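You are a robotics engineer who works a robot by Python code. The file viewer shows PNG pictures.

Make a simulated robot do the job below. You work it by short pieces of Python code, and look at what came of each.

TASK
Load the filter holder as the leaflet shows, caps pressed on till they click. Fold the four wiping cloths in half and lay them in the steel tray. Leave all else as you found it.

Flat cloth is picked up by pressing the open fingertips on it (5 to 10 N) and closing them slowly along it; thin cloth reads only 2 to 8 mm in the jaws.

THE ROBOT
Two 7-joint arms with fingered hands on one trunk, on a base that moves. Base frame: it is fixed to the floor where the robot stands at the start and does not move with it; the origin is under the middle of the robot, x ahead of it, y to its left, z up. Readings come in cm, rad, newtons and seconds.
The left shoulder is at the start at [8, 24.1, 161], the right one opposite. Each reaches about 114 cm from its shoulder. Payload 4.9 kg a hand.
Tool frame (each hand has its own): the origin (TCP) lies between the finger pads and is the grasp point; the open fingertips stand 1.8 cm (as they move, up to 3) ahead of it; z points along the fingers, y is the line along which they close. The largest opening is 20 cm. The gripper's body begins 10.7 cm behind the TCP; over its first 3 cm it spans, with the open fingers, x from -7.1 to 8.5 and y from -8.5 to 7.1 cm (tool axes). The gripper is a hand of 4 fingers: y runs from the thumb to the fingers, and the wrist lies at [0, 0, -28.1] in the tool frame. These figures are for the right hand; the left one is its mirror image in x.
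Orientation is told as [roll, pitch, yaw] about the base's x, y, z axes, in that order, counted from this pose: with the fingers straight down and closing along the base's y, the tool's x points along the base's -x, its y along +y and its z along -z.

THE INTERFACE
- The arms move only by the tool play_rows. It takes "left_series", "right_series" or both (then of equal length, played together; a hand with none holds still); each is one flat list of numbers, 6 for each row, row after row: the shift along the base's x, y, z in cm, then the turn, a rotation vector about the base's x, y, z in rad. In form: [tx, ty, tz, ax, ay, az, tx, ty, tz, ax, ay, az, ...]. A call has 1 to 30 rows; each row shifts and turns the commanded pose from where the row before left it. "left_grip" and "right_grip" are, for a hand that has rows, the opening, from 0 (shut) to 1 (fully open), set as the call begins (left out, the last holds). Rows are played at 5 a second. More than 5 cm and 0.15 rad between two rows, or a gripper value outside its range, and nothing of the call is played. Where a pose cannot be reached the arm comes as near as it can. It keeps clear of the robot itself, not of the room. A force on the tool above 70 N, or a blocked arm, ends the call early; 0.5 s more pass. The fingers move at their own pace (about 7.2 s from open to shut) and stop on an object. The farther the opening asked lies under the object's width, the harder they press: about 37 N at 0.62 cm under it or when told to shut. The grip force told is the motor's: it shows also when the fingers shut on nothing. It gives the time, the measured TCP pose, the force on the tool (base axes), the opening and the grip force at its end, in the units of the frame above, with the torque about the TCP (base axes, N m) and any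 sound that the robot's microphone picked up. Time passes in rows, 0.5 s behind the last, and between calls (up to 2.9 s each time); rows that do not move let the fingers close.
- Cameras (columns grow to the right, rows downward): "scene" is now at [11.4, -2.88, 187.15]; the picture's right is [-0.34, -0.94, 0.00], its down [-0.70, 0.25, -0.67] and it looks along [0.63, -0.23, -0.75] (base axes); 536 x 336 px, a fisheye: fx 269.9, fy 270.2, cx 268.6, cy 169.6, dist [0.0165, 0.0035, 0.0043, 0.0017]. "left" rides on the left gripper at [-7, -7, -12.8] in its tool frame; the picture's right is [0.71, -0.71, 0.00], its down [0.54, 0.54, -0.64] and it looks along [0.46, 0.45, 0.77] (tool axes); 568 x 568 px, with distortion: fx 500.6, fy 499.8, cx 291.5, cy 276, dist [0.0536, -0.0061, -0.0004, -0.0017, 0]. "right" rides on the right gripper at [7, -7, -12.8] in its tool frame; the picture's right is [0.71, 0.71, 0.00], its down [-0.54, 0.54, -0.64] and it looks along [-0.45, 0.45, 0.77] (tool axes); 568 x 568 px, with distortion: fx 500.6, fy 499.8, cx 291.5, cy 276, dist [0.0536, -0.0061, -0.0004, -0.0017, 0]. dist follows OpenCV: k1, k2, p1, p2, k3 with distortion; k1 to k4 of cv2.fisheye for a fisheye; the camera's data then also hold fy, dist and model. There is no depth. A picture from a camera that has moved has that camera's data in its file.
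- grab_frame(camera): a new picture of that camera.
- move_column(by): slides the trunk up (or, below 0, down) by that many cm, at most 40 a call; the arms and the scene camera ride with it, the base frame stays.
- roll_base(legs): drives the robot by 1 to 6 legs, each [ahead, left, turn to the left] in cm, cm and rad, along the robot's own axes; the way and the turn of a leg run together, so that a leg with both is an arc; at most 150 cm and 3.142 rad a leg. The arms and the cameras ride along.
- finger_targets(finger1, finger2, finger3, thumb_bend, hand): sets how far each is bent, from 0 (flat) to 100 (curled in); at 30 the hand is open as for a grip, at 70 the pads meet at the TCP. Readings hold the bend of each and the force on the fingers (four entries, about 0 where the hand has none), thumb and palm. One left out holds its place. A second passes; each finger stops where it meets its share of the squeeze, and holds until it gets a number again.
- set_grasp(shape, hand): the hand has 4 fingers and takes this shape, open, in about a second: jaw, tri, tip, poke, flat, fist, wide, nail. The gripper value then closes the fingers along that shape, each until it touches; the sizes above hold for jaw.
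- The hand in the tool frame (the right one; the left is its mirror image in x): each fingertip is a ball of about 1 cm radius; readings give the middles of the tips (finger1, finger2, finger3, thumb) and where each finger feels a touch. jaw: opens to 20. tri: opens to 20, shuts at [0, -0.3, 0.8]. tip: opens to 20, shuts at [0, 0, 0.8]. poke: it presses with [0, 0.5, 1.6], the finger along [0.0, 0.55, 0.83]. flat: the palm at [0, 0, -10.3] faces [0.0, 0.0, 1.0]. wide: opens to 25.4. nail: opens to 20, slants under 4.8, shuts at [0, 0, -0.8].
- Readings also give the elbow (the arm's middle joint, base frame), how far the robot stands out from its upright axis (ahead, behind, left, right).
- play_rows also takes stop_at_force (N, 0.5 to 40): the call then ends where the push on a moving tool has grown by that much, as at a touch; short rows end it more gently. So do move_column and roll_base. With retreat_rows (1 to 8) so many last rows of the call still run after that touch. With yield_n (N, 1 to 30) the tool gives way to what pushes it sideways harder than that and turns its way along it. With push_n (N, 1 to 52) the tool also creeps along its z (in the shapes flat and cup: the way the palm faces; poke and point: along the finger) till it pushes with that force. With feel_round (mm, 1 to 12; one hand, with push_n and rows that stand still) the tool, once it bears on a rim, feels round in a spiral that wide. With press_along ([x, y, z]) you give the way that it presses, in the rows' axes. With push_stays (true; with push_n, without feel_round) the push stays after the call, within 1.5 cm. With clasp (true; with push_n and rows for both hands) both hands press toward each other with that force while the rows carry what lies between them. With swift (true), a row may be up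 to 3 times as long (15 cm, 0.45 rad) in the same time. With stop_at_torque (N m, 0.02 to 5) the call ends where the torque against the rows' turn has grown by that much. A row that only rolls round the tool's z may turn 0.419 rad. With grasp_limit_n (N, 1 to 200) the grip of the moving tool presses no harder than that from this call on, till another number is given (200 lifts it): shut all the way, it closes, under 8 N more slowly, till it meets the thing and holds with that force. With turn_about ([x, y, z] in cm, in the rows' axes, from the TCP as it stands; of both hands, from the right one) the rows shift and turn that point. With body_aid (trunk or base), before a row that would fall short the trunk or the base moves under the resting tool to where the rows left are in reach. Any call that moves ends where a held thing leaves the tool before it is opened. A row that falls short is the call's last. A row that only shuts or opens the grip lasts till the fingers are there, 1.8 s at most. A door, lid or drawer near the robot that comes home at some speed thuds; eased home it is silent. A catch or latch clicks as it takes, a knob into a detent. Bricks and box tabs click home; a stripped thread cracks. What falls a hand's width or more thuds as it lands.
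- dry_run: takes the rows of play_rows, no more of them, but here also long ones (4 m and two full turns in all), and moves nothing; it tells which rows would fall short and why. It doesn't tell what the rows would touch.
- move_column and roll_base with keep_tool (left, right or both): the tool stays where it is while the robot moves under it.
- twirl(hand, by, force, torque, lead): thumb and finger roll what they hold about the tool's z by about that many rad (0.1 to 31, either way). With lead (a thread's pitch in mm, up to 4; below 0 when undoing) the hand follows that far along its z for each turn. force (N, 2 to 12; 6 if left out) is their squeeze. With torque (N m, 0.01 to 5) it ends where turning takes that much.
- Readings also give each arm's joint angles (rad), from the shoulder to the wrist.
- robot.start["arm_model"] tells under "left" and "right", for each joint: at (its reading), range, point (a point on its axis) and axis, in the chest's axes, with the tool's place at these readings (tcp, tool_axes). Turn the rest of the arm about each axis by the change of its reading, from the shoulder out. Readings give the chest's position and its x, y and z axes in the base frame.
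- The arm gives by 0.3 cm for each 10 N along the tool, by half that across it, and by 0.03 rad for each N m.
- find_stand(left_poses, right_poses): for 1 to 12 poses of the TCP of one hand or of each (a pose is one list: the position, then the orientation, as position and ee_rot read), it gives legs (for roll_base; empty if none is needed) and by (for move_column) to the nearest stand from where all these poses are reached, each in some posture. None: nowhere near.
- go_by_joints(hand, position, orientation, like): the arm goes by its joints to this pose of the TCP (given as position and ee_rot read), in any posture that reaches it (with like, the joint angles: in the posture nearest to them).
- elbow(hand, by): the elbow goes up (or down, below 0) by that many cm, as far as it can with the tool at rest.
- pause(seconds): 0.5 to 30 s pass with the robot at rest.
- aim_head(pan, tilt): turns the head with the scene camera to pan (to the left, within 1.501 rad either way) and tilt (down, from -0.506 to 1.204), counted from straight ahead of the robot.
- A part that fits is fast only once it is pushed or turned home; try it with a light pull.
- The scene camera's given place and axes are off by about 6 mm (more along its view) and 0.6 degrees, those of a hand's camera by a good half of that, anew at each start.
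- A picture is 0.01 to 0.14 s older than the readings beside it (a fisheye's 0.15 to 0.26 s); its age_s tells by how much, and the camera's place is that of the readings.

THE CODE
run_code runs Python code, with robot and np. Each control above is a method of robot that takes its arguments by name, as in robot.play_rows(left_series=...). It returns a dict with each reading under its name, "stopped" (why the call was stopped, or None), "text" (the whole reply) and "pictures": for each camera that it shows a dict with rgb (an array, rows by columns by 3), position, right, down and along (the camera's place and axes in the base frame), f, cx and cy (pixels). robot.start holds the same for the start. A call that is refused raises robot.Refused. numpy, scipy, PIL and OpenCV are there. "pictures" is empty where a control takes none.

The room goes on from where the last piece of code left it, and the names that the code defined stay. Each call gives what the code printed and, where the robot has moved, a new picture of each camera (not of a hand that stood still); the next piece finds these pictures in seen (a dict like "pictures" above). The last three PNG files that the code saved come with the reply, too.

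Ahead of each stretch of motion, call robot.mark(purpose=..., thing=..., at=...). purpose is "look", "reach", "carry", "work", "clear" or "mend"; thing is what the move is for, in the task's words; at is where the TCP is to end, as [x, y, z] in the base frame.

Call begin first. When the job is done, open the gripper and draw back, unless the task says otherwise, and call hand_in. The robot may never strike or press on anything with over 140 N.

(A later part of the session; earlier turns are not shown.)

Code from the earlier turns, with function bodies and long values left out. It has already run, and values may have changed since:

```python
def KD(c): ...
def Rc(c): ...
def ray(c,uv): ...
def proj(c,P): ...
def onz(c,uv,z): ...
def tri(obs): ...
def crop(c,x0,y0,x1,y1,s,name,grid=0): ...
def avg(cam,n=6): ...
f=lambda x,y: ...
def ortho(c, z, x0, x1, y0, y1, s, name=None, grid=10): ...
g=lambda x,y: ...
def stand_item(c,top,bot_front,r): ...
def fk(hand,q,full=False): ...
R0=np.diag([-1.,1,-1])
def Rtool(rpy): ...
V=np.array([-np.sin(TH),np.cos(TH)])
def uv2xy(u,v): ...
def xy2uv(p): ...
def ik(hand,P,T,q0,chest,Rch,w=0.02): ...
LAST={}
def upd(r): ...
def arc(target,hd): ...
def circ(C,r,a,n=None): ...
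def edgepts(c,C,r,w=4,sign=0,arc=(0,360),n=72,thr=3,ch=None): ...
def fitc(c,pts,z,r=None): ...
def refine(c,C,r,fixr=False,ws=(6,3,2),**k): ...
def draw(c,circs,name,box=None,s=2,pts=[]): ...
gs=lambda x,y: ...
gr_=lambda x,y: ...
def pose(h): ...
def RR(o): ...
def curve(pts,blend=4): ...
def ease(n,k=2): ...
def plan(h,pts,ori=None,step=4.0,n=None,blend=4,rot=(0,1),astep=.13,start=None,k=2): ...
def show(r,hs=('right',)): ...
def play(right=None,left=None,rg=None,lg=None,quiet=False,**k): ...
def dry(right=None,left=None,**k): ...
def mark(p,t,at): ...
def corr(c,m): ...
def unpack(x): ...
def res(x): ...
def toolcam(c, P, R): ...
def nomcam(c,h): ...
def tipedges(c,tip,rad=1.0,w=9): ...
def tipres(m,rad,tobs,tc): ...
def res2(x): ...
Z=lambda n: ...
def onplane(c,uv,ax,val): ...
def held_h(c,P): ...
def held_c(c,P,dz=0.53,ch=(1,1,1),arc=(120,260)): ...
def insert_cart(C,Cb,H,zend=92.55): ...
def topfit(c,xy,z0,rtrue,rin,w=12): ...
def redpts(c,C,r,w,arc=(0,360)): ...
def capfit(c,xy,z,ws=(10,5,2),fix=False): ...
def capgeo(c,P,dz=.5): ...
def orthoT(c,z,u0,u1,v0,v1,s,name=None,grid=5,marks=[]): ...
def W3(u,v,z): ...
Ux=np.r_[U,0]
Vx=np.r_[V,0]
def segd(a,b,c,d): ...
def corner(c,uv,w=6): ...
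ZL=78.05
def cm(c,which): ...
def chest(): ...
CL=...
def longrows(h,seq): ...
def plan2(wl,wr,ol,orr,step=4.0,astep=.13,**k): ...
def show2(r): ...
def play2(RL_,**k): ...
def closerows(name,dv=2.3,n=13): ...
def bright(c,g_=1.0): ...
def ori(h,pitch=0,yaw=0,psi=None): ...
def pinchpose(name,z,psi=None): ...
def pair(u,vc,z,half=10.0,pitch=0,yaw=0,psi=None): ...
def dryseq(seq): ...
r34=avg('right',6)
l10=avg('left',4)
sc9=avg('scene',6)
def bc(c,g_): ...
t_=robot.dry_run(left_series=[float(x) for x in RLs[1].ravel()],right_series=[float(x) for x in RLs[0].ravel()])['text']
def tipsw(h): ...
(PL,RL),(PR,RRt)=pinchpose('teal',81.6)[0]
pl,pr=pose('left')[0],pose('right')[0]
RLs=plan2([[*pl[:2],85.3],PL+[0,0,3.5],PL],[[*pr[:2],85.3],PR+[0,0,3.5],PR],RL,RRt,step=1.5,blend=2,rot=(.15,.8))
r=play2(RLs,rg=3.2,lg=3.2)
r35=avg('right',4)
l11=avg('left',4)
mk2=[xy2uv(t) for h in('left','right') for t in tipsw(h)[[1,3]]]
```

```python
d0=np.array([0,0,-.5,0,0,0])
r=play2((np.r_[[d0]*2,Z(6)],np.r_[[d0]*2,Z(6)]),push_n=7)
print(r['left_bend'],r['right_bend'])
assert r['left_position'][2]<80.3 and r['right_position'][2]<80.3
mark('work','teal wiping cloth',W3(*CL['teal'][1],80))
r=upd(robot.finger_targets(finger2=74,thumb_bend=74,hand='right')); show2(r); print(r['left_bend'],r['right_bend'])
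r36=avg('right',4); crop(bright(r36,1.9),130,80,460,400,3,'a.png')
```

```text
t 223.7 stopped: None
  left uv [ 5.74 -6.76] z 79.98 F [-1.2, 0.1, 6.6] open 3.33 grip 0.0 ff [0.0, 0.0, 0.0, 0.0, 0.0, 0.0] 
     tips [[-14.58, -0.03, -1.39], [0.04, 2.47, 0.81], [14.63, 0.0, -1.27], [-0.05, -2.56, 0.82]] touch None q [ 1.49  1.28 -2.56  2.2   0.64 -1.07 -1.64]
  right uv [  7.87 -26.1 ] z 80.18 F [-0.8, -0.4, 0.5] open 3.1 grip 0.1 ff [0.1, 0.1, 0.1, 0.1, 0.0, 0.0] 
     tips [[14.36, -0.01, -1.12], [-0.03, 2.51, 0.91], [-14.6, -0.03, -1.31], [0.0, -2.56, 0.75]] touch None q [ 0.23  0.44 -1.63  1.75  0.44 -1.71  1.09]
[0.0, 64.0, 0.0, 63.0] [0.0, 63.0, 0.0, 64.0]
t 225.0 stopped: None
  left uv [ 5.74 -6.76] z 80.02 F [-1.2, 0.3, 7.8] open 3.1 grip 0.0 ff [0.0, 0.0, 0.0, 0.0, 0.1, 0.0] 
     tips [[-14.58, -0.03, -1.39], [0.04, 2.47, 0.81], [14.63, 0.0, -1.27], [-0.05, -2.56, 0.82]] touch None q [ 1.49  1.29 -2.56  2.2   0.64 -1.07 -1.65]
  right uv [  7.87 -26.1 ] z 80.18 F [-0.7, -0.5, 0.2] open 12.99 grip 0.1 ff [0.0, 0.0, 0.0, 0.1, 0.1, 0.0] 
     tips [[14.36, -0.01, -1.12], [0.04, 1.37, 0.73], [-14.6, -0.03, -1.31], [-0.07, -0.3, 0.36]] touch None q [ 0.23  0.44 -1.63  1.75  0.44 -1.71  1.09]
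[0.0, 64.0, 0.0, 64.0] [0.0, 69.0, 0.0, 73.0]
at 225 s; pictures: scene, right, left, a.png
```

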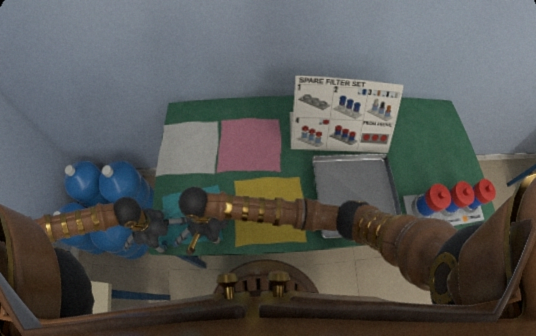

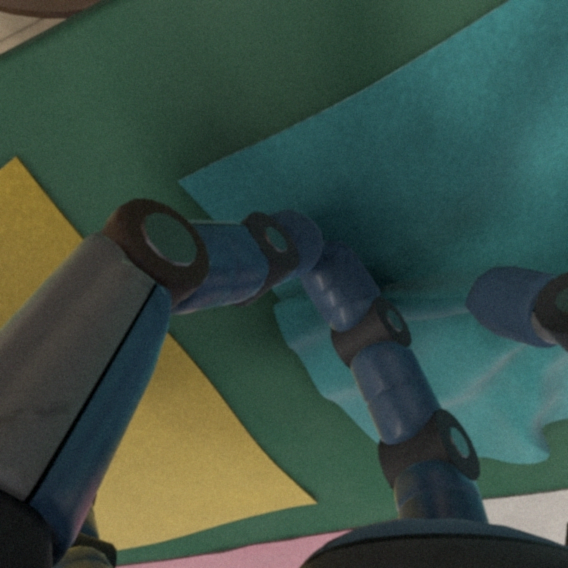

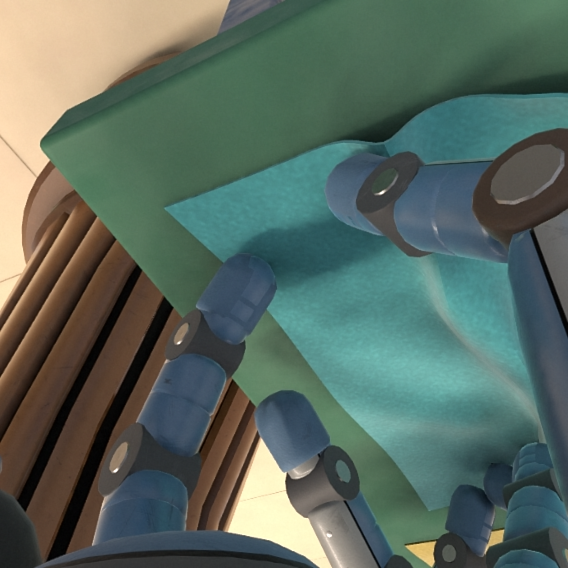

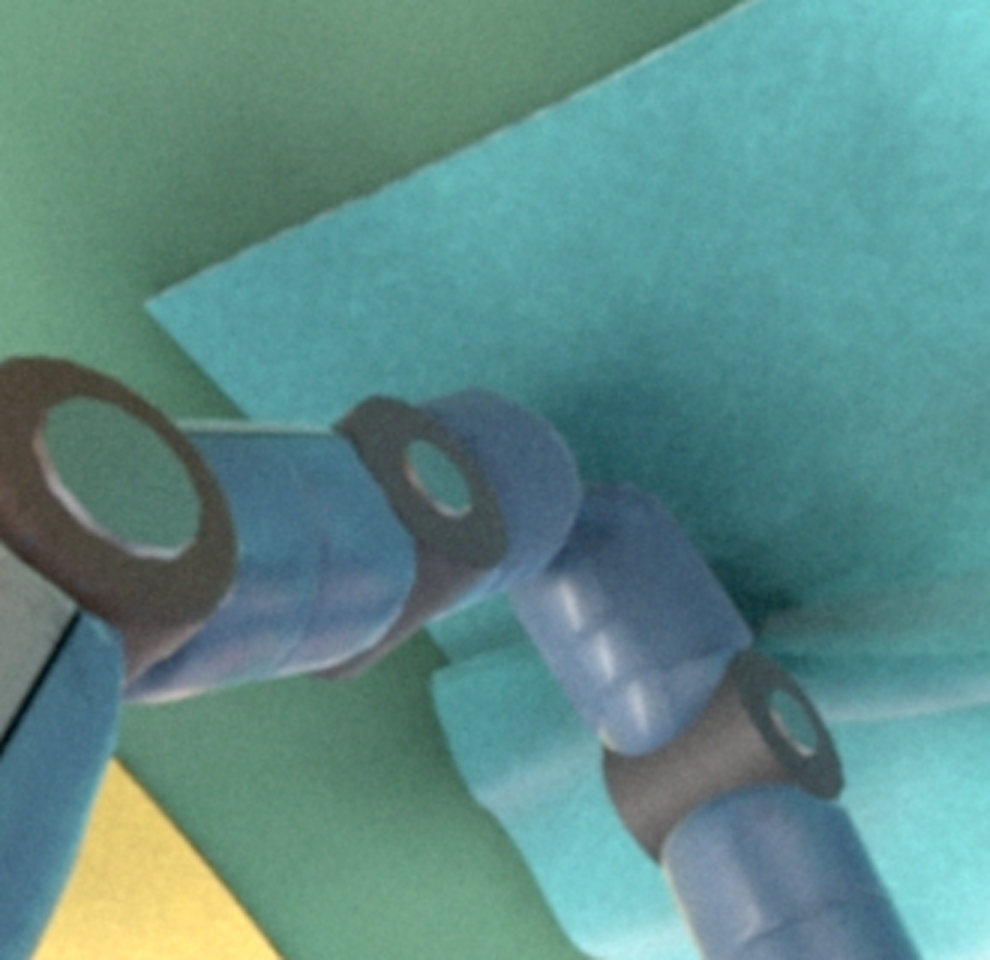

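```python
r=upd(robot.finger_targets(finger2=74,thumb_bend=74,hand='left')); show2(r); print(r['left_bend'],r['right_bend'])
l12=avg('left',4); crop(bright(l12,1),130,80,460,400,3,'a.png')
```

```text
t 226.3 stopped: None
  left uv [ 5.49 -6.9 ] z 80.11 F [-5.2, -2.8, 9.7] open 13.26 grip 0.0 ff [0.0, 0.0, 0.1, 0.1, 0.0, 0.0] 
     tips [[-14.58, -0.03, -1.39], [-0.07, 1.97, 0.85], [14.63, 0.0, -1.27], [-0.02, -0.47, 0.44]] touch None q [ 1.49  1.29 -2.56  2.2   0.65 -1.06 -1.65]
  right uv [  7.85 -26.12] z 80.19 F [-0.8, -0.5, 0.3] open 13.01 grip 0.1 ff [0.0, 0.0, 0.0, 0.0, 0.1, 0.1] 
     tips [[14.36, -0.01, -1.12], [-0.03, 1.24, 0.64], [-14.6, -0.03, -1.31], [-0.07, -0.3, 0.36]] touch None q [ 0.23  0.44 -1.63  1.75  0.44 -1.71  1.09]
[0.0, 66.0, 0.0, 72.0] [0.0, 70.0, 0.0, 73.0]
at 226 s; pictures: scene, left, a.png
```

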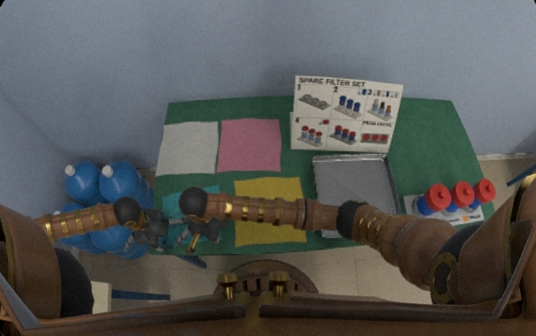

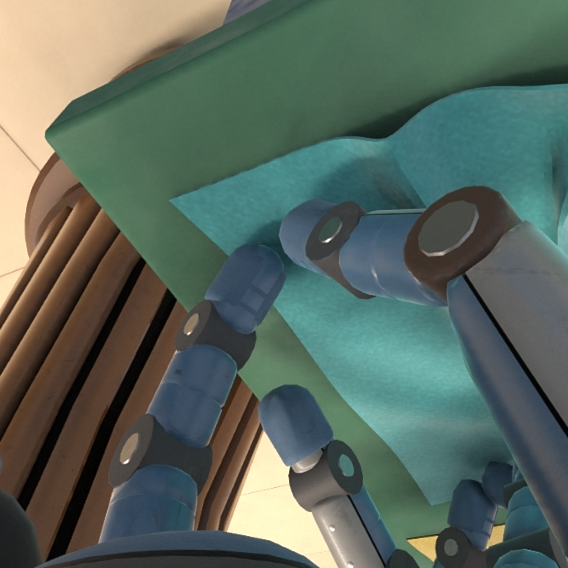

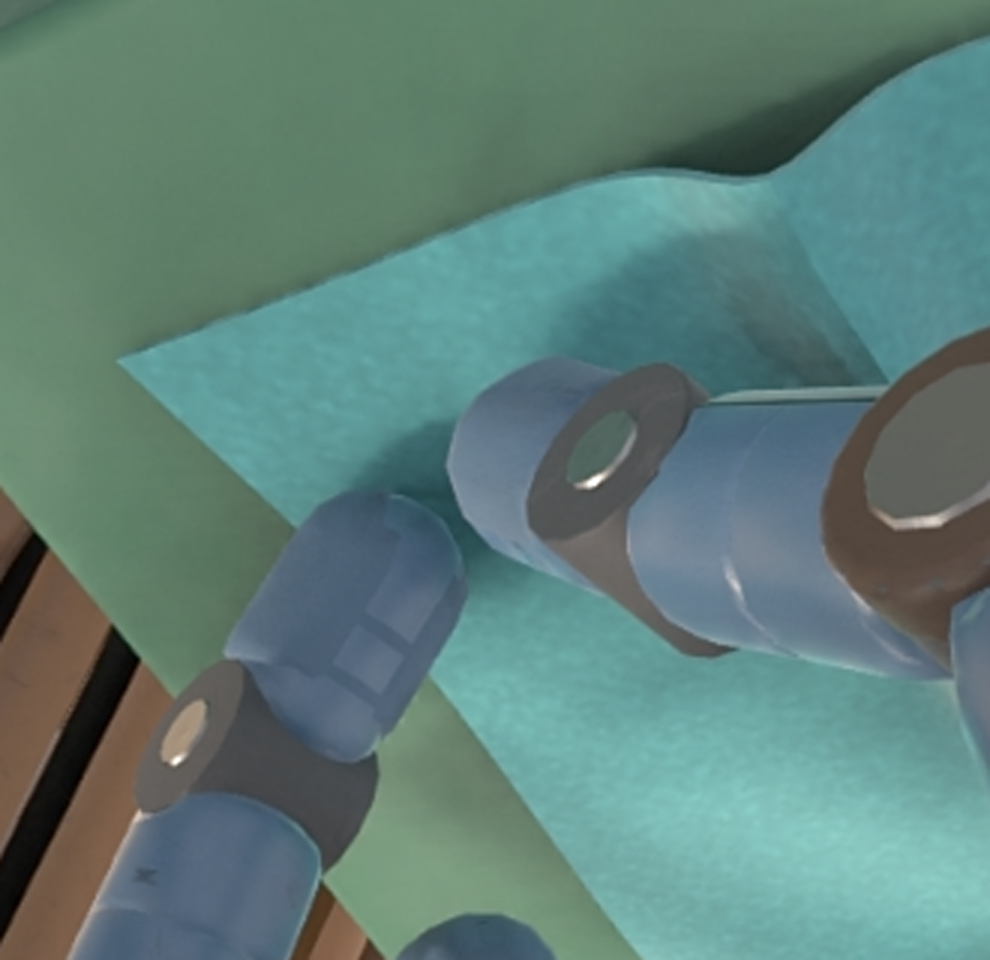

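```python
CL['teal']=((6.6,-7.1),(8.5,-26.0))
(PL,RL),(PR,RRt)=pinchpose('teal',80.6)[0]
pl,pr=pose('left')[0],pose('right')[0]
mark('mend','teal wiping cloth',W3(*CL['teal'][1],80))
RLs=plan2([[*pl[:2],81.8],PL+[0,0,1.2],PL],[[*pr[:2],81.8],PR+[0,0,1.2],PR],RL,RRt,step=.4,blend=.4,k=0)
r=play2(RLs,rg=5,lg=5); print(r['left_shape'],r['left_bend'],r['right_bend'])
```

```text
t 228.9 stopped: None
  left uv [ 6.83 -6.93] z 80.36 F [-1.2, -0.6, 0.3] open 5.04 grip 0.1 ff [0.0, 0.1, 0.0, 0.0, 0.1, 0.0] 
     tips [[-14.58, -0.03, -1.39], [0.05, 3.46, 0.78], [14.63, 0.0, -1.27], [-0.06, -3.54, 0.75]] touch None q [ 1.46  1.29 -2.54  2.19  0.67 -1.06 -1.65]
  right uv [  8.56 -25.98] z 80.64 F [-1.2, 0.5, 3.0] open 5.02 grip 0.0 ff [0.0, 0.0, 0.1, 0.0, 0.1, 0.0] 
     tips [[14.36, -0.01, -1.12], [0.01, 3.39, 0.83], [-14.6, -0.03, -1.31], [-0.11, -3.51, 0.85]] touch None q [ 0.22  0.44 -1.6   1.75  0.44 -1.71  1.09]
tip [0.0, 60.0, 0.0, 60.0] [0.0, 60.0, 0.0, 60.0]
at 229 s; pictures: scene, right, left
```

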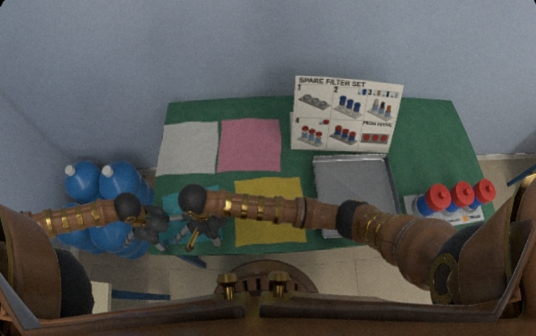

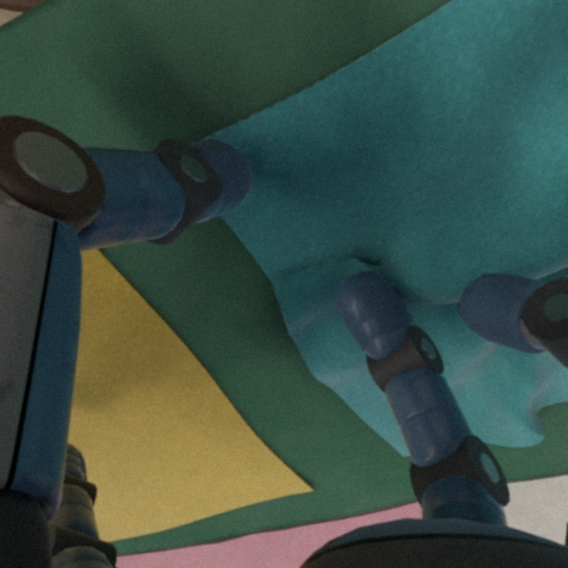

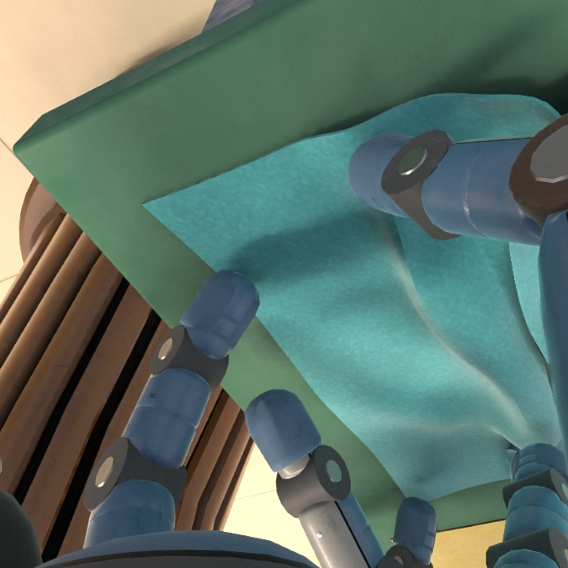

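```python
Rr=np.r_[[[0,0,.8,0,0,0]],[np.r_[-Ux*.55+Vx*.1,0,0,0]]*2,[[0,0,-.6,0,0,0]]*2]; 
r=play(Rr,quiet=True)
r=play2((Z(8),Z(8)),push_n=8)
print(r['left_mean force'],r['right_mean force'],r['left_ft_torque'],r['right_ft_torque'])
```

```text
t 232.6 stopped: None
  left uv [ 6.75 -7.  ] z 79.98 F [-1.0, -0.8, 8.1] open 4.96 grip 0.0 ff [0.0, 0.1, 0.0, 0.0, 0.1, 0.0] 
     tips [[-14.58, -0.03, -1.39], [0.0, 3.36, 0.79], [14.63, 0.0, -1.27], [-0.06, -3.54, 0.75]] touch None q [ 1.46  1.29 -2.54  2.18  0.67 -1.06 -1.65]
  right uv [  7.39 -25.8 ] z 79.93 F [-0.1, -0.8, 9.2] open 4.91 grip 0.1 ff [0.0, 0.8, 0.0, 0.1, 3.0, 0.0] 
     tips [[14.36, -0.01, -1.12], [0.01, 3.39, 0.83], [-14.6, -0.03, -1.31], [-0.11, -3.51, 0.85]] touch [None, [0.02, 3.2, 1.89], None, [0.13, -3.59, 1.84]] q [ 0.21  0.43 -1.62  1.74  0.43 -1.71  1.1 ]
[-1.45, -0.6, 6.45] [0.61, -1.05, 6.14] [0.22, -0.1, -0.01] [-0.13, 0.34, 0.12]
at 233 s; pictures: scene, right, left
```

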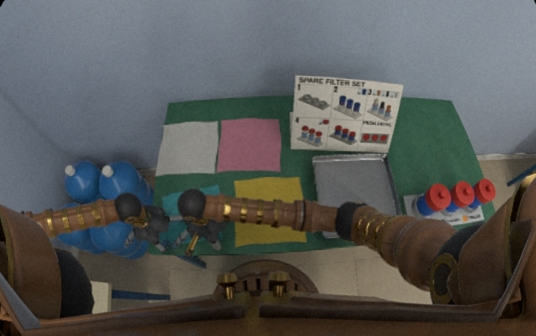

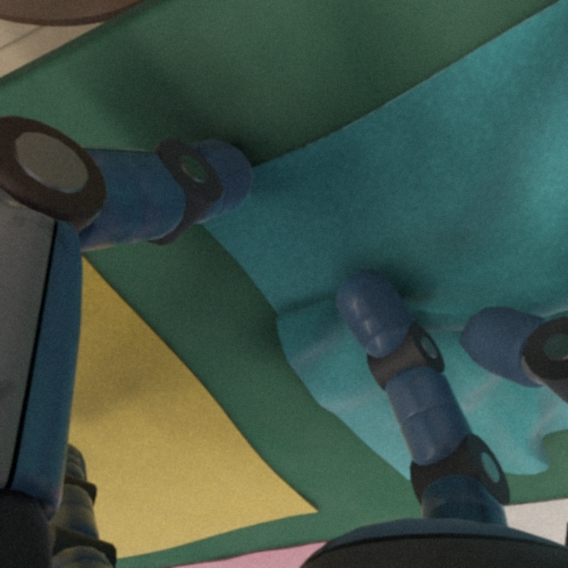

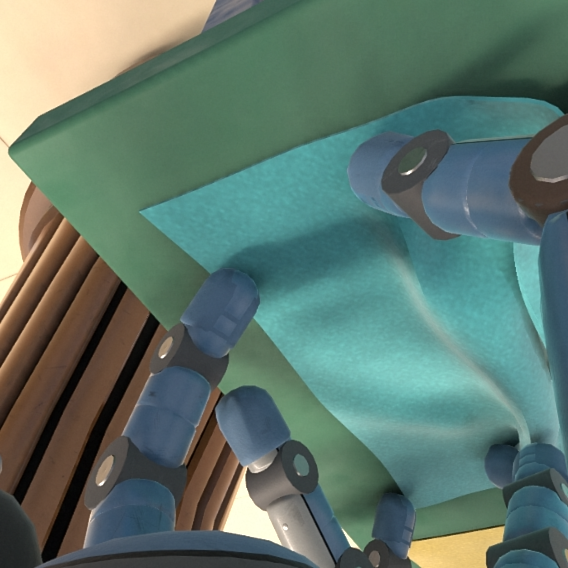

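```python
mark('work','teal wiping cloth',W3(7.4,-25.8,79.8))
Rz=np.r_[np.tile([0,0,-.06,0,0,0],(5,1)),Z(6)]
r=play2((Rz,Rz),rg=0,lg=0,push_n=8,grasp_limit_n=8)
r37=avg('right',4); l13=avg('left',4)
crop(np.concatenate([bright(r37,1.9)[80:400,130:460],bright(l13,1)[80:400,130:460]],1),0,0,660,320,2.4,'a.png')
```

```text
t 238.4 stopped: None
  left uv [ 6.87 -7.02] z 79.74 F [0.5, -0.7, 5.5] open 1.15 grip 8.0 ff [0.0, 0.0, 0.0, 0.0, 1.2, 0.1] 
     tips [[-11.55, 0.02, 0.69], [-0.04, 2.28, 0.55], [11.66, 0.12, 0.58], [-0.02, 0.43, 0.56]] touch [None, None, None, [-0.12, 0.21, 1.71]] q [ 1.46  1.29 -2.55  2.17  0.66 -1.05 -1.65]
  right uv [  7.46 -25.76] z 79.65 F [1.4, 0.1, 8.4] open 1.25 grip 8.1 ff [0.0, 0.0, 0.0, 0.0, 1.9, 0.0] 
     tips [[12.19, 0.0, 0.42], [0.0, 2.21, 0.44], [-11.74, -0.1, 0.6], [-0.07, 0.04, 0.5]] touch [None, None, None, [-0.17, -0.03, 1.61]] q [ 0.23  0.43 -1.62  1.74  0.43 -1.7   1.09]
at 238 s; pictures: scene, right, left, a.png
```

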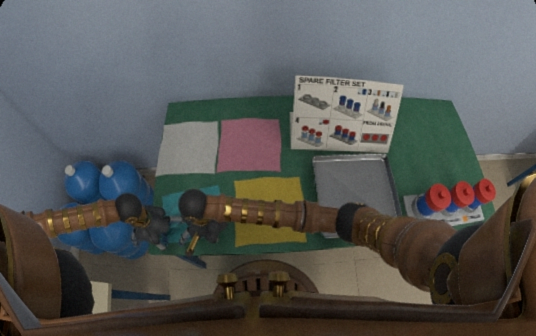

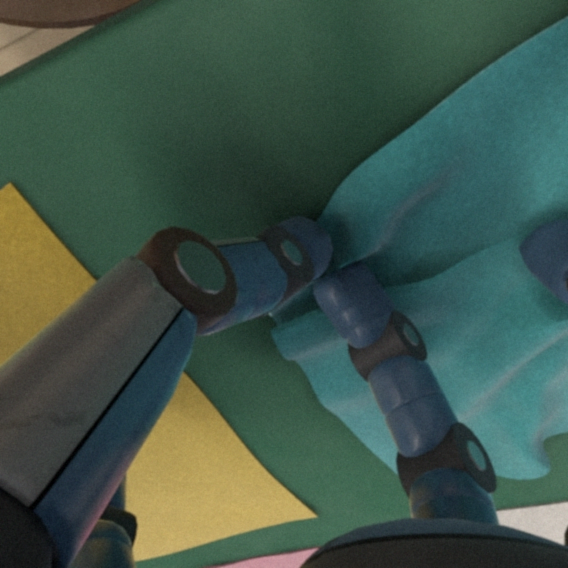

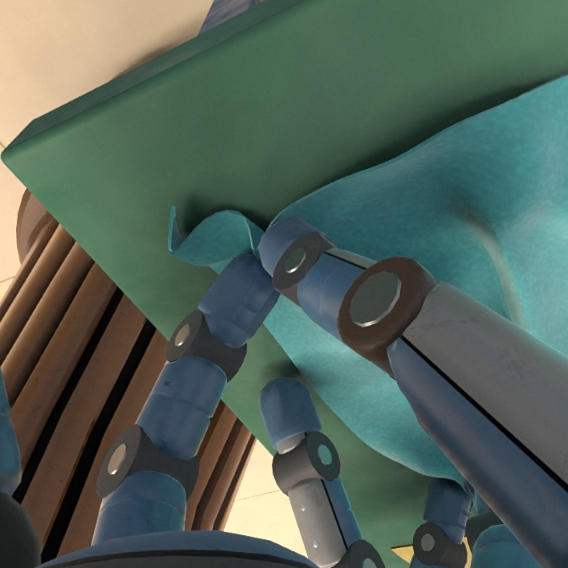

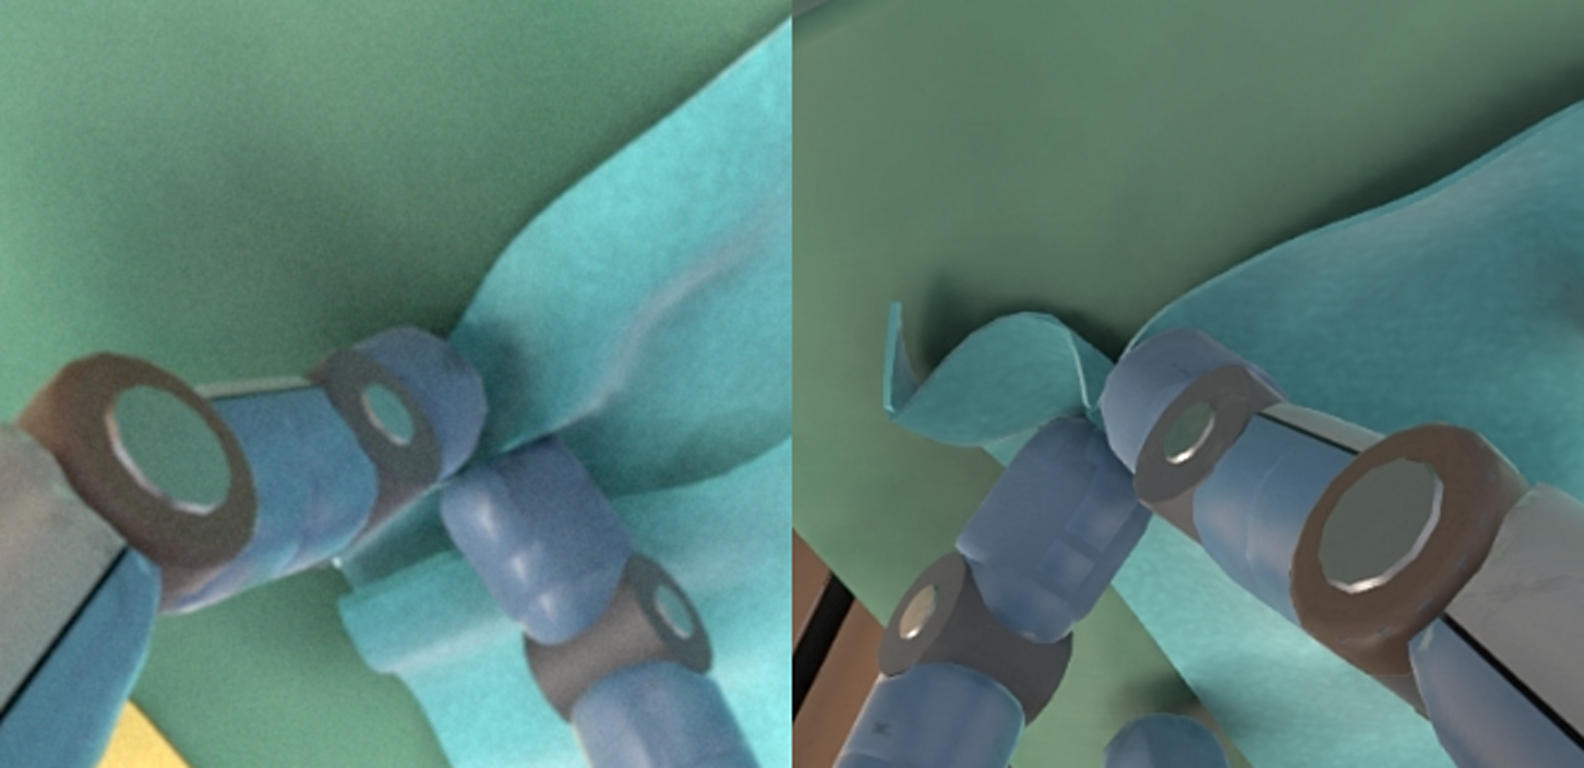

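```python
mark('carry','teal wiping cloth',W3(19,-89,82))
up=np.array([np.r_[Ux*x+[0,0,z],0,0,0] for x,z in [(0,.4),(0,.6),(.2,.9),(.4,1.2),(.6,1.4),(.7,1.4),(.6,1.2),(.4,.8)]])
r=play2((up,up))
```

```text
t 239.5 stopped: stopped in row 4 (left hand): the held thing left the tool; the commanded pose is now the measured one
  left uv [ 7.35 -7.  ] z 82.41 F [0.2, -1.1, 0.3] open 0.83 grip 0.0 ff [0.0, 0.1, 0.0, 0.0, 0.0, 0.1] 
     tips [[-13.62, -0.06, -0.49], [0.07, 2.21, 0.74], [13.74, 0.0, -0.66], [-0.01, 0.15, 0.78]] touch None q [ 1.45  1.33 -2.52  2.23  0.7  -1.08 -1.63]
  right uv [  8.   -25.76] z 82.25 F [0.1, -1.0, 0.0] open 1.23 grip 8.1 ff [0.0, 0.1, 0.1, 0.0, 0.0, 0.1] 
     tips [[12.19, 0.0, 0.42], [0.0, 2.21, 0.44], [-11.58, -0.01, 0.59], [-0.07, 0.04, 0.5]] touch None q [ 0.21  0.44 -1.59  1.78  0.45 -1.75  1.1 ]
  > stopped in row 4 (left hand): the held thing left the tool; the commanded pose is now the measured one
at 240 s; pictures: scene, right, left
```

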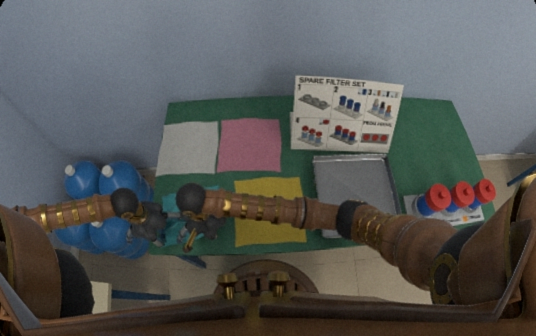

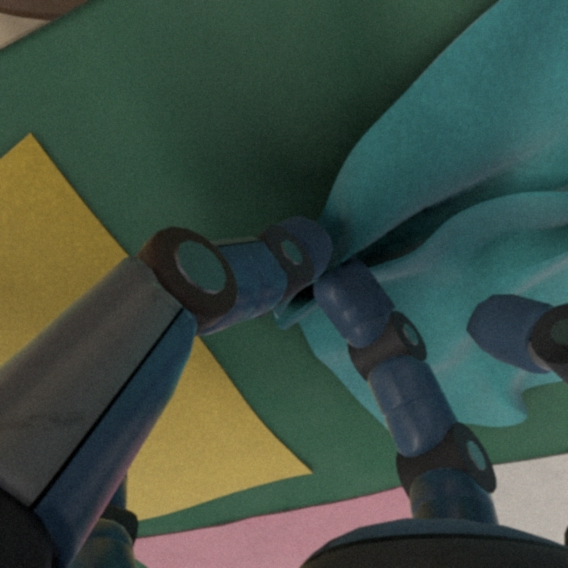

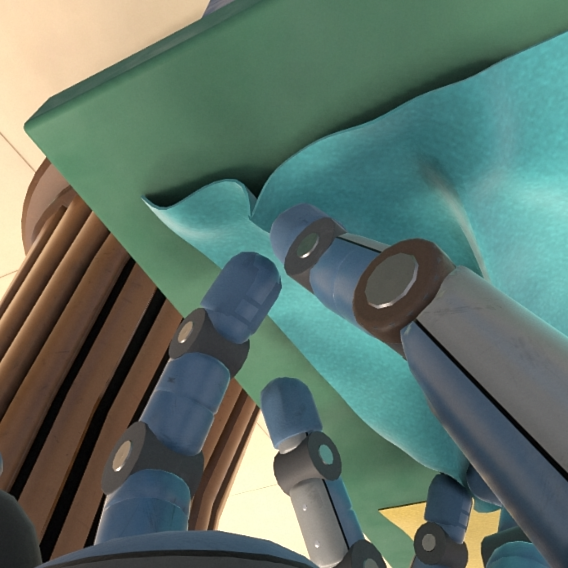

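```python
l14=avg('left',5); c=cm(l14,'left')
def onv(c,uv,v):
    d=ray(c,uv); o=c['position']; t=(v-xy2uv(o)[1])/(d[:2]@V); P=o+t*d; return np.r_[xy2uv(P),P[2]]
for uv in [(143,198),(160,207),(200,190),(235,180),(248,190),(253,218),(262,185),(290,155),(330,135),(400,107),(470,75),(560,35)]:
    print(uv,'on table',xy2uv(onz(c,uv,78.15)),' at v=-4.3',onv(c,uv,-4.3))
crop(bright(l14),110,100,400,340,4.5,'a.png',20)
sc10=avg('scene',6); orthoT(bc(cm(sc10,'scene'),1.3),ZL,-4,32,-38,4,22,'c.png')
```

```text
(143, 198) on table [ 1.92 -4.82]  at v=-4.3 [ 2.62 -4.3  79.42]
(160, 207) on table [ 2.28 -5.43]  at v=-4.3 [ 3.63 -4.3  80.69]
(200, 190) on table [ 4.1  -5.42]  at v=-4.3 [ 5.17 -4.3  80.68]
(235, 180) on table [ 5.53 -5.59]  at v=-4.3 [ 6.5  -4.3  81.01]
(248, 190) on table [ 5.78 -6.18]  at v=-4.3 [ 7.03 -4.3  82.  ]
(253, 218) on table [ 5.36 -7.39]  at v=-4.3 [ 7.3  -4.3  83.69]
(262, 185) on table [ 6.36 -6.21]  at v=-4.3 [ 7.5  -4.3  82.05]
(290, 155) on table [ 7.85 -5.53]  at v=-4.3 [ 8.41 -4.3  80.88]
(330, 135) on table [ 9.47 -5.42]  at v=-4.3 [ 9.74 -4.3  80.69]
(400, 107) on table [12.01 -5.5 ]  at v=-4.3 [11.9  -4.3  80.82]
(470, 75) on table [14.38 -5.44]  at v=-4.3 [13.91 -4.3  80.72]
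(560, 35) on table [17.12 -5.43]  at v=-4.3 [16.25 -4.3  80.69]
at 240 s; pictures: a.png, c.png
```

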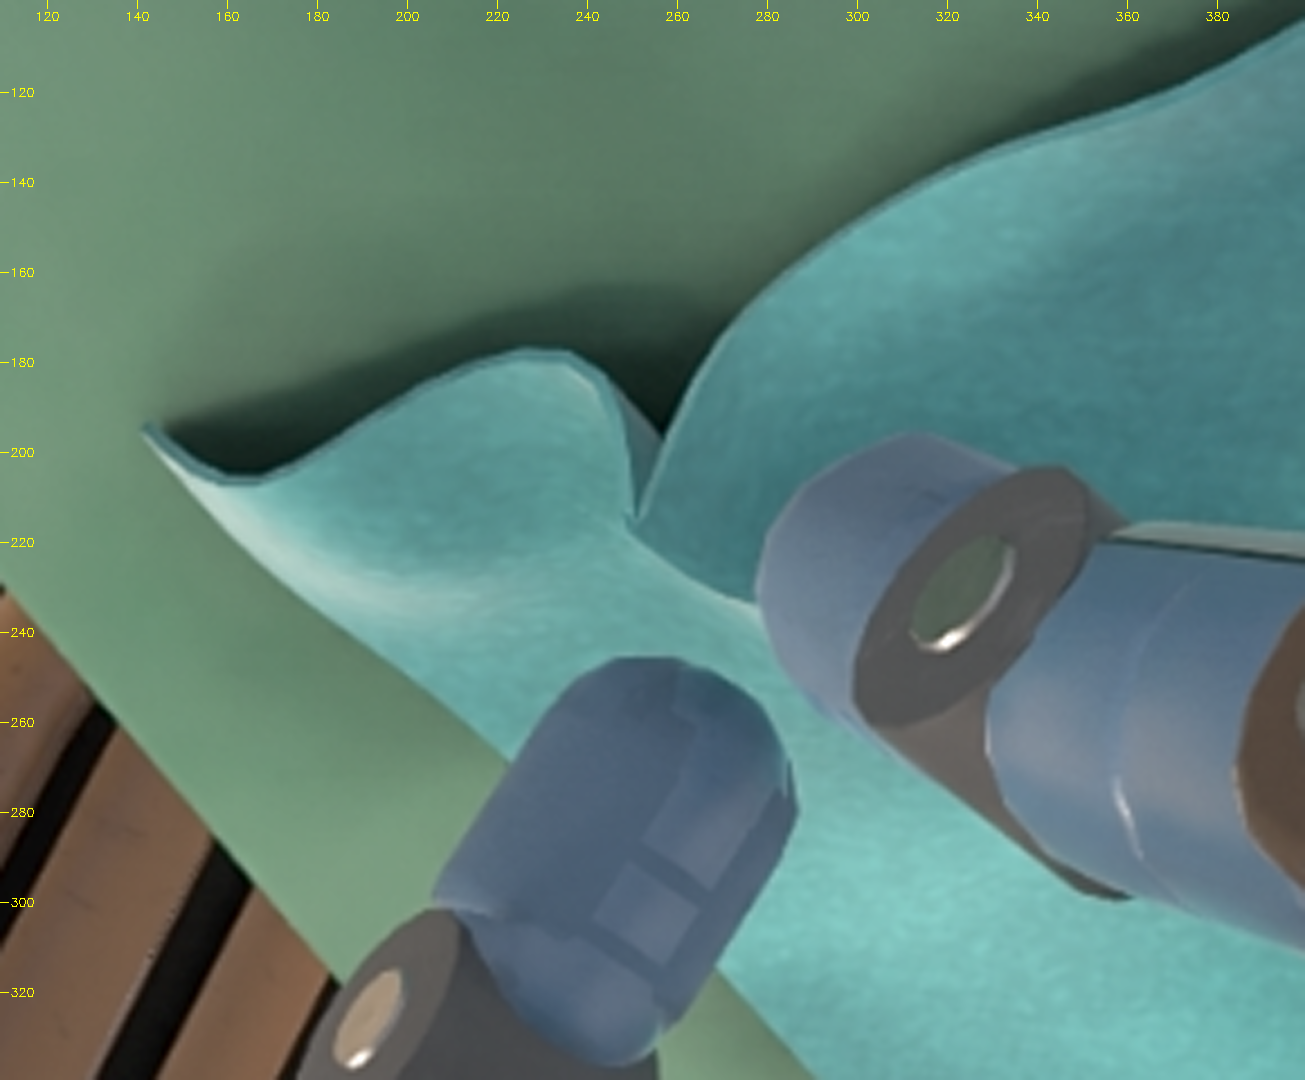

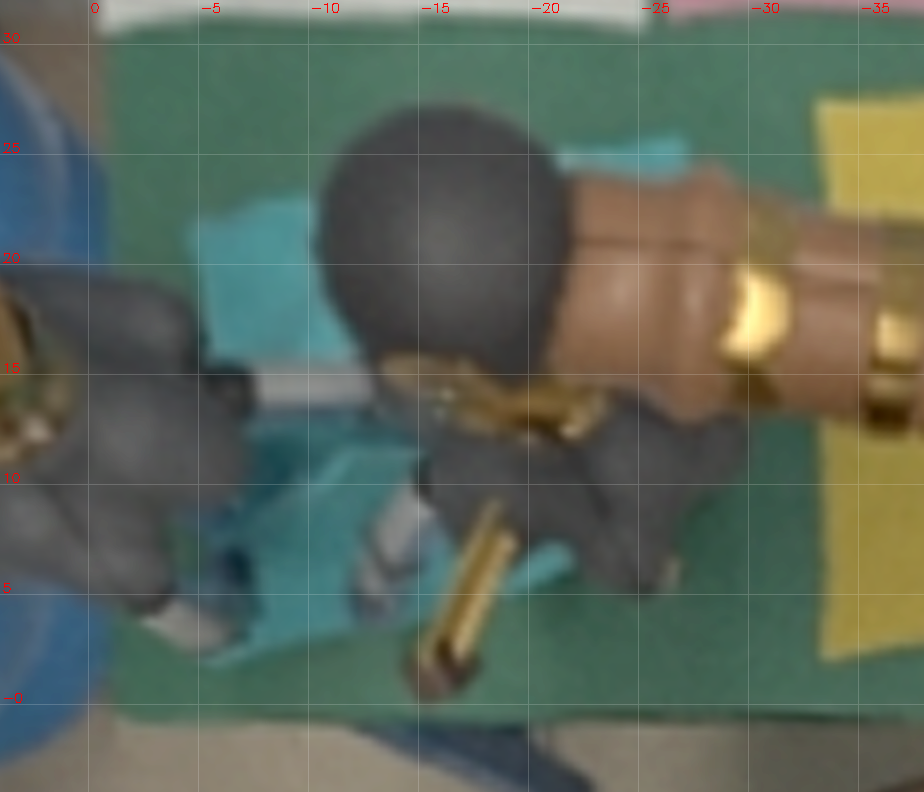

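```python
def tipgap(h): t=np.array(LAST[h+'_fingertips']); return float(np.linalg.norm(t[1]-t[3]))
mark('mend','teal wiping cloth',W3(6.4,-6.5,80))
P_=W3(6.4,-6.5,80.5)
r=play(left=plan('left',[P_+[0,0,2.2],P_],None,step=.4,blend=.5,k=0),lg=3.8,quiet=True)
r=play(left=Z(6),push_n=7,quiet=True); show2(r)
l15=avg('left',3); crop(bright(l15),110,100,400,340,3,'a.png',20)
```

```text
t 243.5 stopped: None
  left uv [ 6.36 -6.53] z 80.01 F [-0.9, 0.4, 10.1] open 3.73 grip 0.1 ff [0.0, 0.0, 0.1, 0.0, 0.0, 0.1] 
     tips [[-14.55, -0.06, -1.29], [-0.04, 2.81, 0.81], [14.57, 0.01, -1.34], [-0.02, -2.79, 0.8]] touch None q [ 1.46  1.31 -2.56  2.19  0.66 -1.04 -1.64]
  right uv [  7.96 -25.75] z 82.27 F [0.0, -1.0, 0.0] open 1.23 grip 7.7 ff [0.1, 0.1, 0.0, 0.0, 0.1, 0.0] 
     tips [[12.19, 0.0, 0.42], [0.0, 2.21, 0.44], [-11.58, -0.01, 0.59], [-0.07, 0.04, 0.5]] touch None q [ 0.21  0.44 -1.59  1.78  0.45 -1.75  1.1 ]
at 244 s; pictures: scene, left, a.png
```

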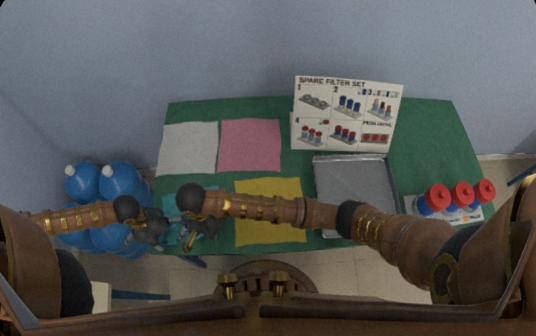

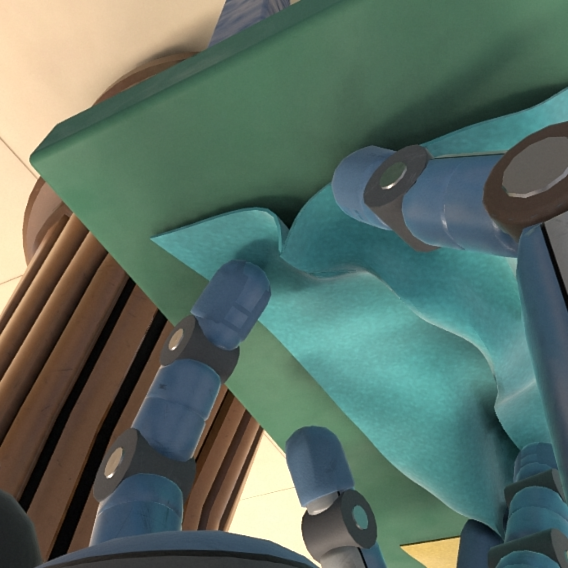

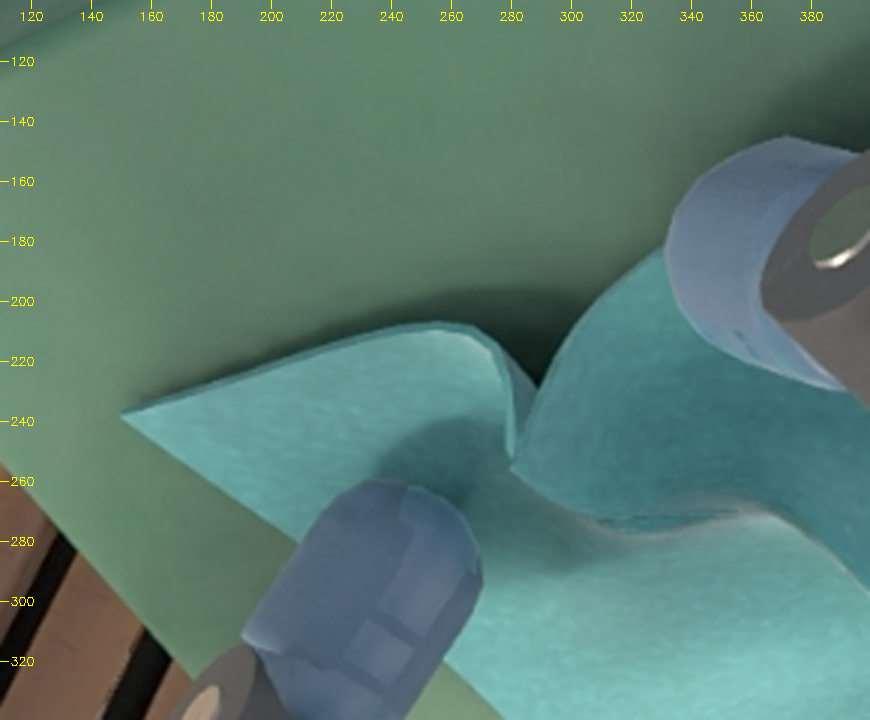

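```python
r=play(left=np.r_[np.tile([0,0,-.04,0,0,0],(5,1)),Z(4)],lg=0,push_n=7,grasp_limit_n=10,quiet=True); show2(r); print(tipgap('left'),tipgap('right'))
l16=avg('left',3); crop(bright(l16),110,100,400,340,4,'a.png',20)
```

```text
t 247.3 stopped: None
  left uv [ 6.47 -6.44] z 79.54 F [0.0, 1.8, 7.9] open 2.11 grip 9.9 ff [0.0, 0.1, 0.0, 0.1, 0.0, 0.0] 
     tips [[-11.62, 0.0, 0.57], [-0.01, 0.46, 0.05], [11.87, -0.04, 0.46], [-0.05, -1.61, 0.42]] touch None q [ 1.46  1.3  -2.56  2.17  0.65 -1.03 -1.64]
  right uv [  7.96 -25.75] z 82.29 F [0.4, -0.9, 0.5] open 1.23 grip 7.7 ff [0.0, 0.0, 0.2, 0.0, 0.0, 0.0] 
     tips [[12.19, 0.0, 0.42], [0.0, 2.21, 0.44], [-11.58, -0.01, 0.59], [-0.07, 0.04, 0.5]] touch None q [ 0.21  0.44 -1.59  1.78  0.45 -1.75  1.1 ]
2.1031880562612564 2.171957642312575
at 247 s; pictures: scene, left, a.png
```

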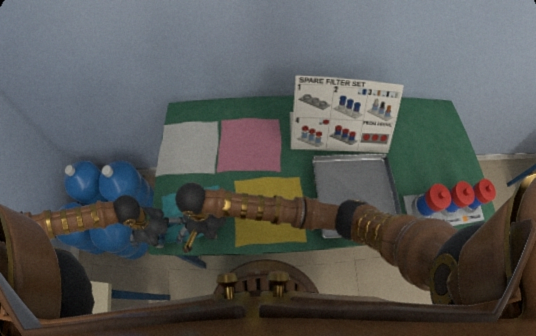

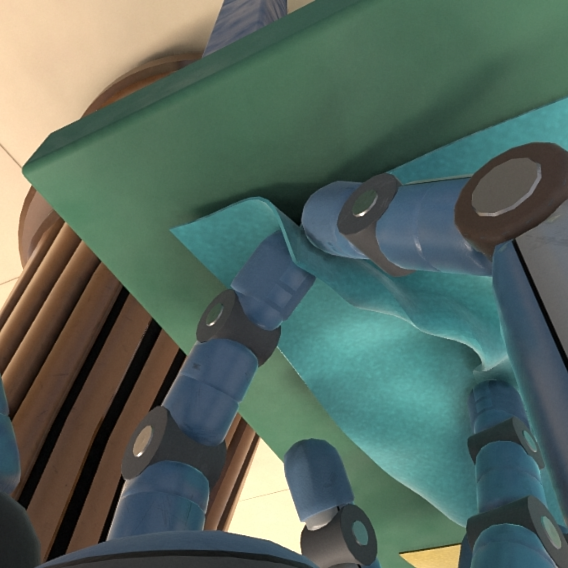

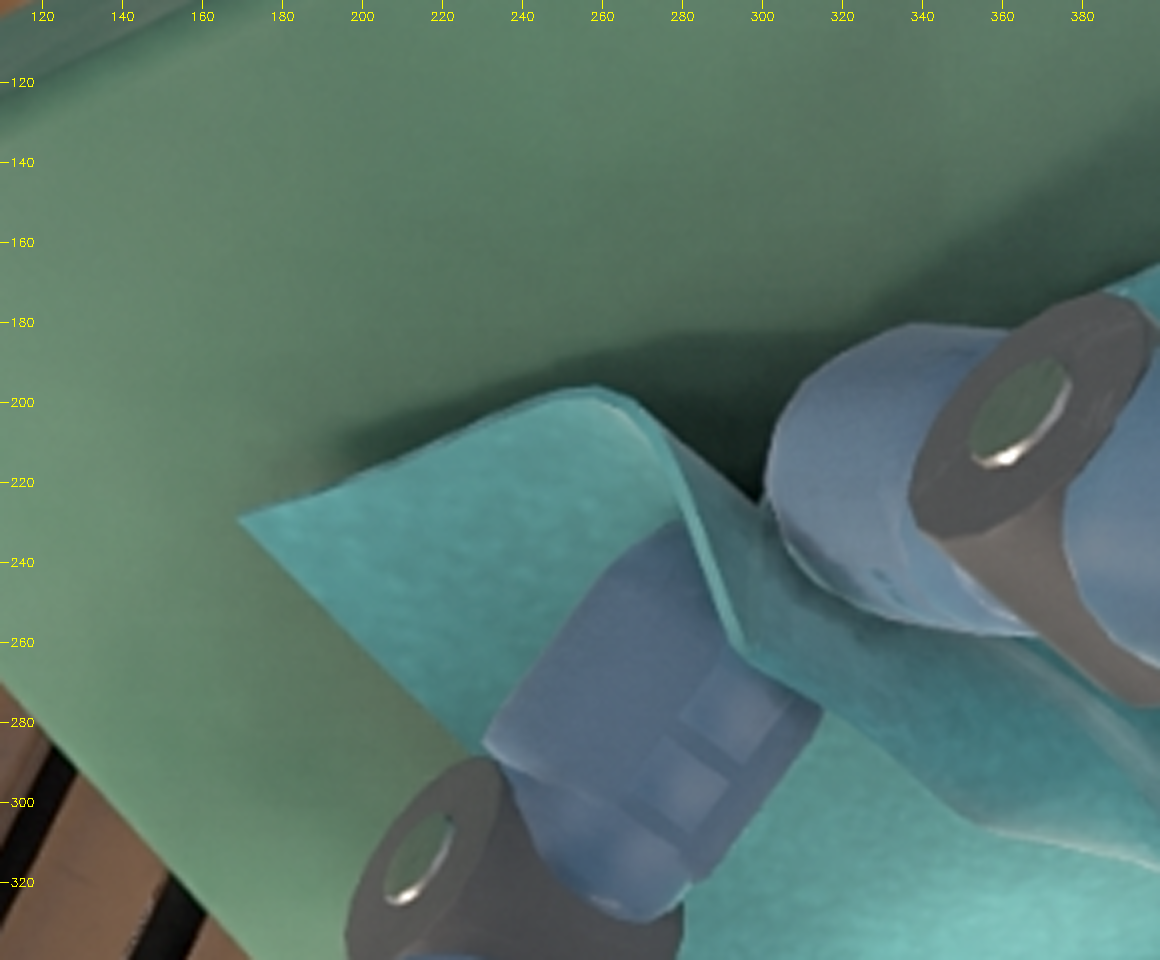

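```python
pl,pr=pose('left')[0],pose('right')[0]
mark('mend','teal wiping cloth',W3(24,-26,101))
RLs=plan2([pl+[0,0,3],W3(14,-5.8,91),W3(25,-5.2,99)],[pr+[0,0,3],W3(14,-26,94),W3(24,-26.2,102)],None,None,step=2.0,blend=[2,5],k=3)
t_=robot.dry_run(left_series=[float(x) for x in RLs[1].ravel()],right_series=[float(x) for x in RLs[0].ravel()])['text']; print(t_[:100])
assert 'every row is in reach' in t_
r=play2(RLs); print(tipgap('left'),tipgap('right'))
sc11=avg('scene',6); crop(bright(sc11,1.3),100,110,290,260,7,'a.png')
```

```text
every row is in reach
left fingertips at the last pose, as now bent (base frame): [[72.8, 25.3, 98.2
t 251.2 stopped: None
  left uv [24.96 -5.23] z 98.72 F [-1.1, -1.7, -0.3] open 1.66 grip 10.0 ff [0.0, 0.0, 0.0, 0.0, 0.1, 0.1] 
     tips [[-11.62, 0.0, 0.57], [-0.08, 0.54, 0.17], [11.6, 0.03, 0.58], [0.0, -1.48, 0.51]] touch None q [ 1.25  1.58 -2.08  2.15  1.27 -1.14 -1.81]
  right uv [ 24.02 -26.15] z 101.92 F [1.0, 0.5, 0.3] open 1.22 grip 8.4 ff [0.0, 0.0, 0.1, 0.0, 0.0, 0.0] 
     tips [[12.19, 0.0, 0.42], [0.0, 2.21, 0.44], [-11.58, -0.01, 0.59], [-0.07, 0.04, 0.5]] touch None q [ 0.12  1.03 -1.47  1.79  1.05 -1.76  1.23]
2.049975609611002 2.171957642312575
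at 252 s; pictures: scene, right, left, a.png
```

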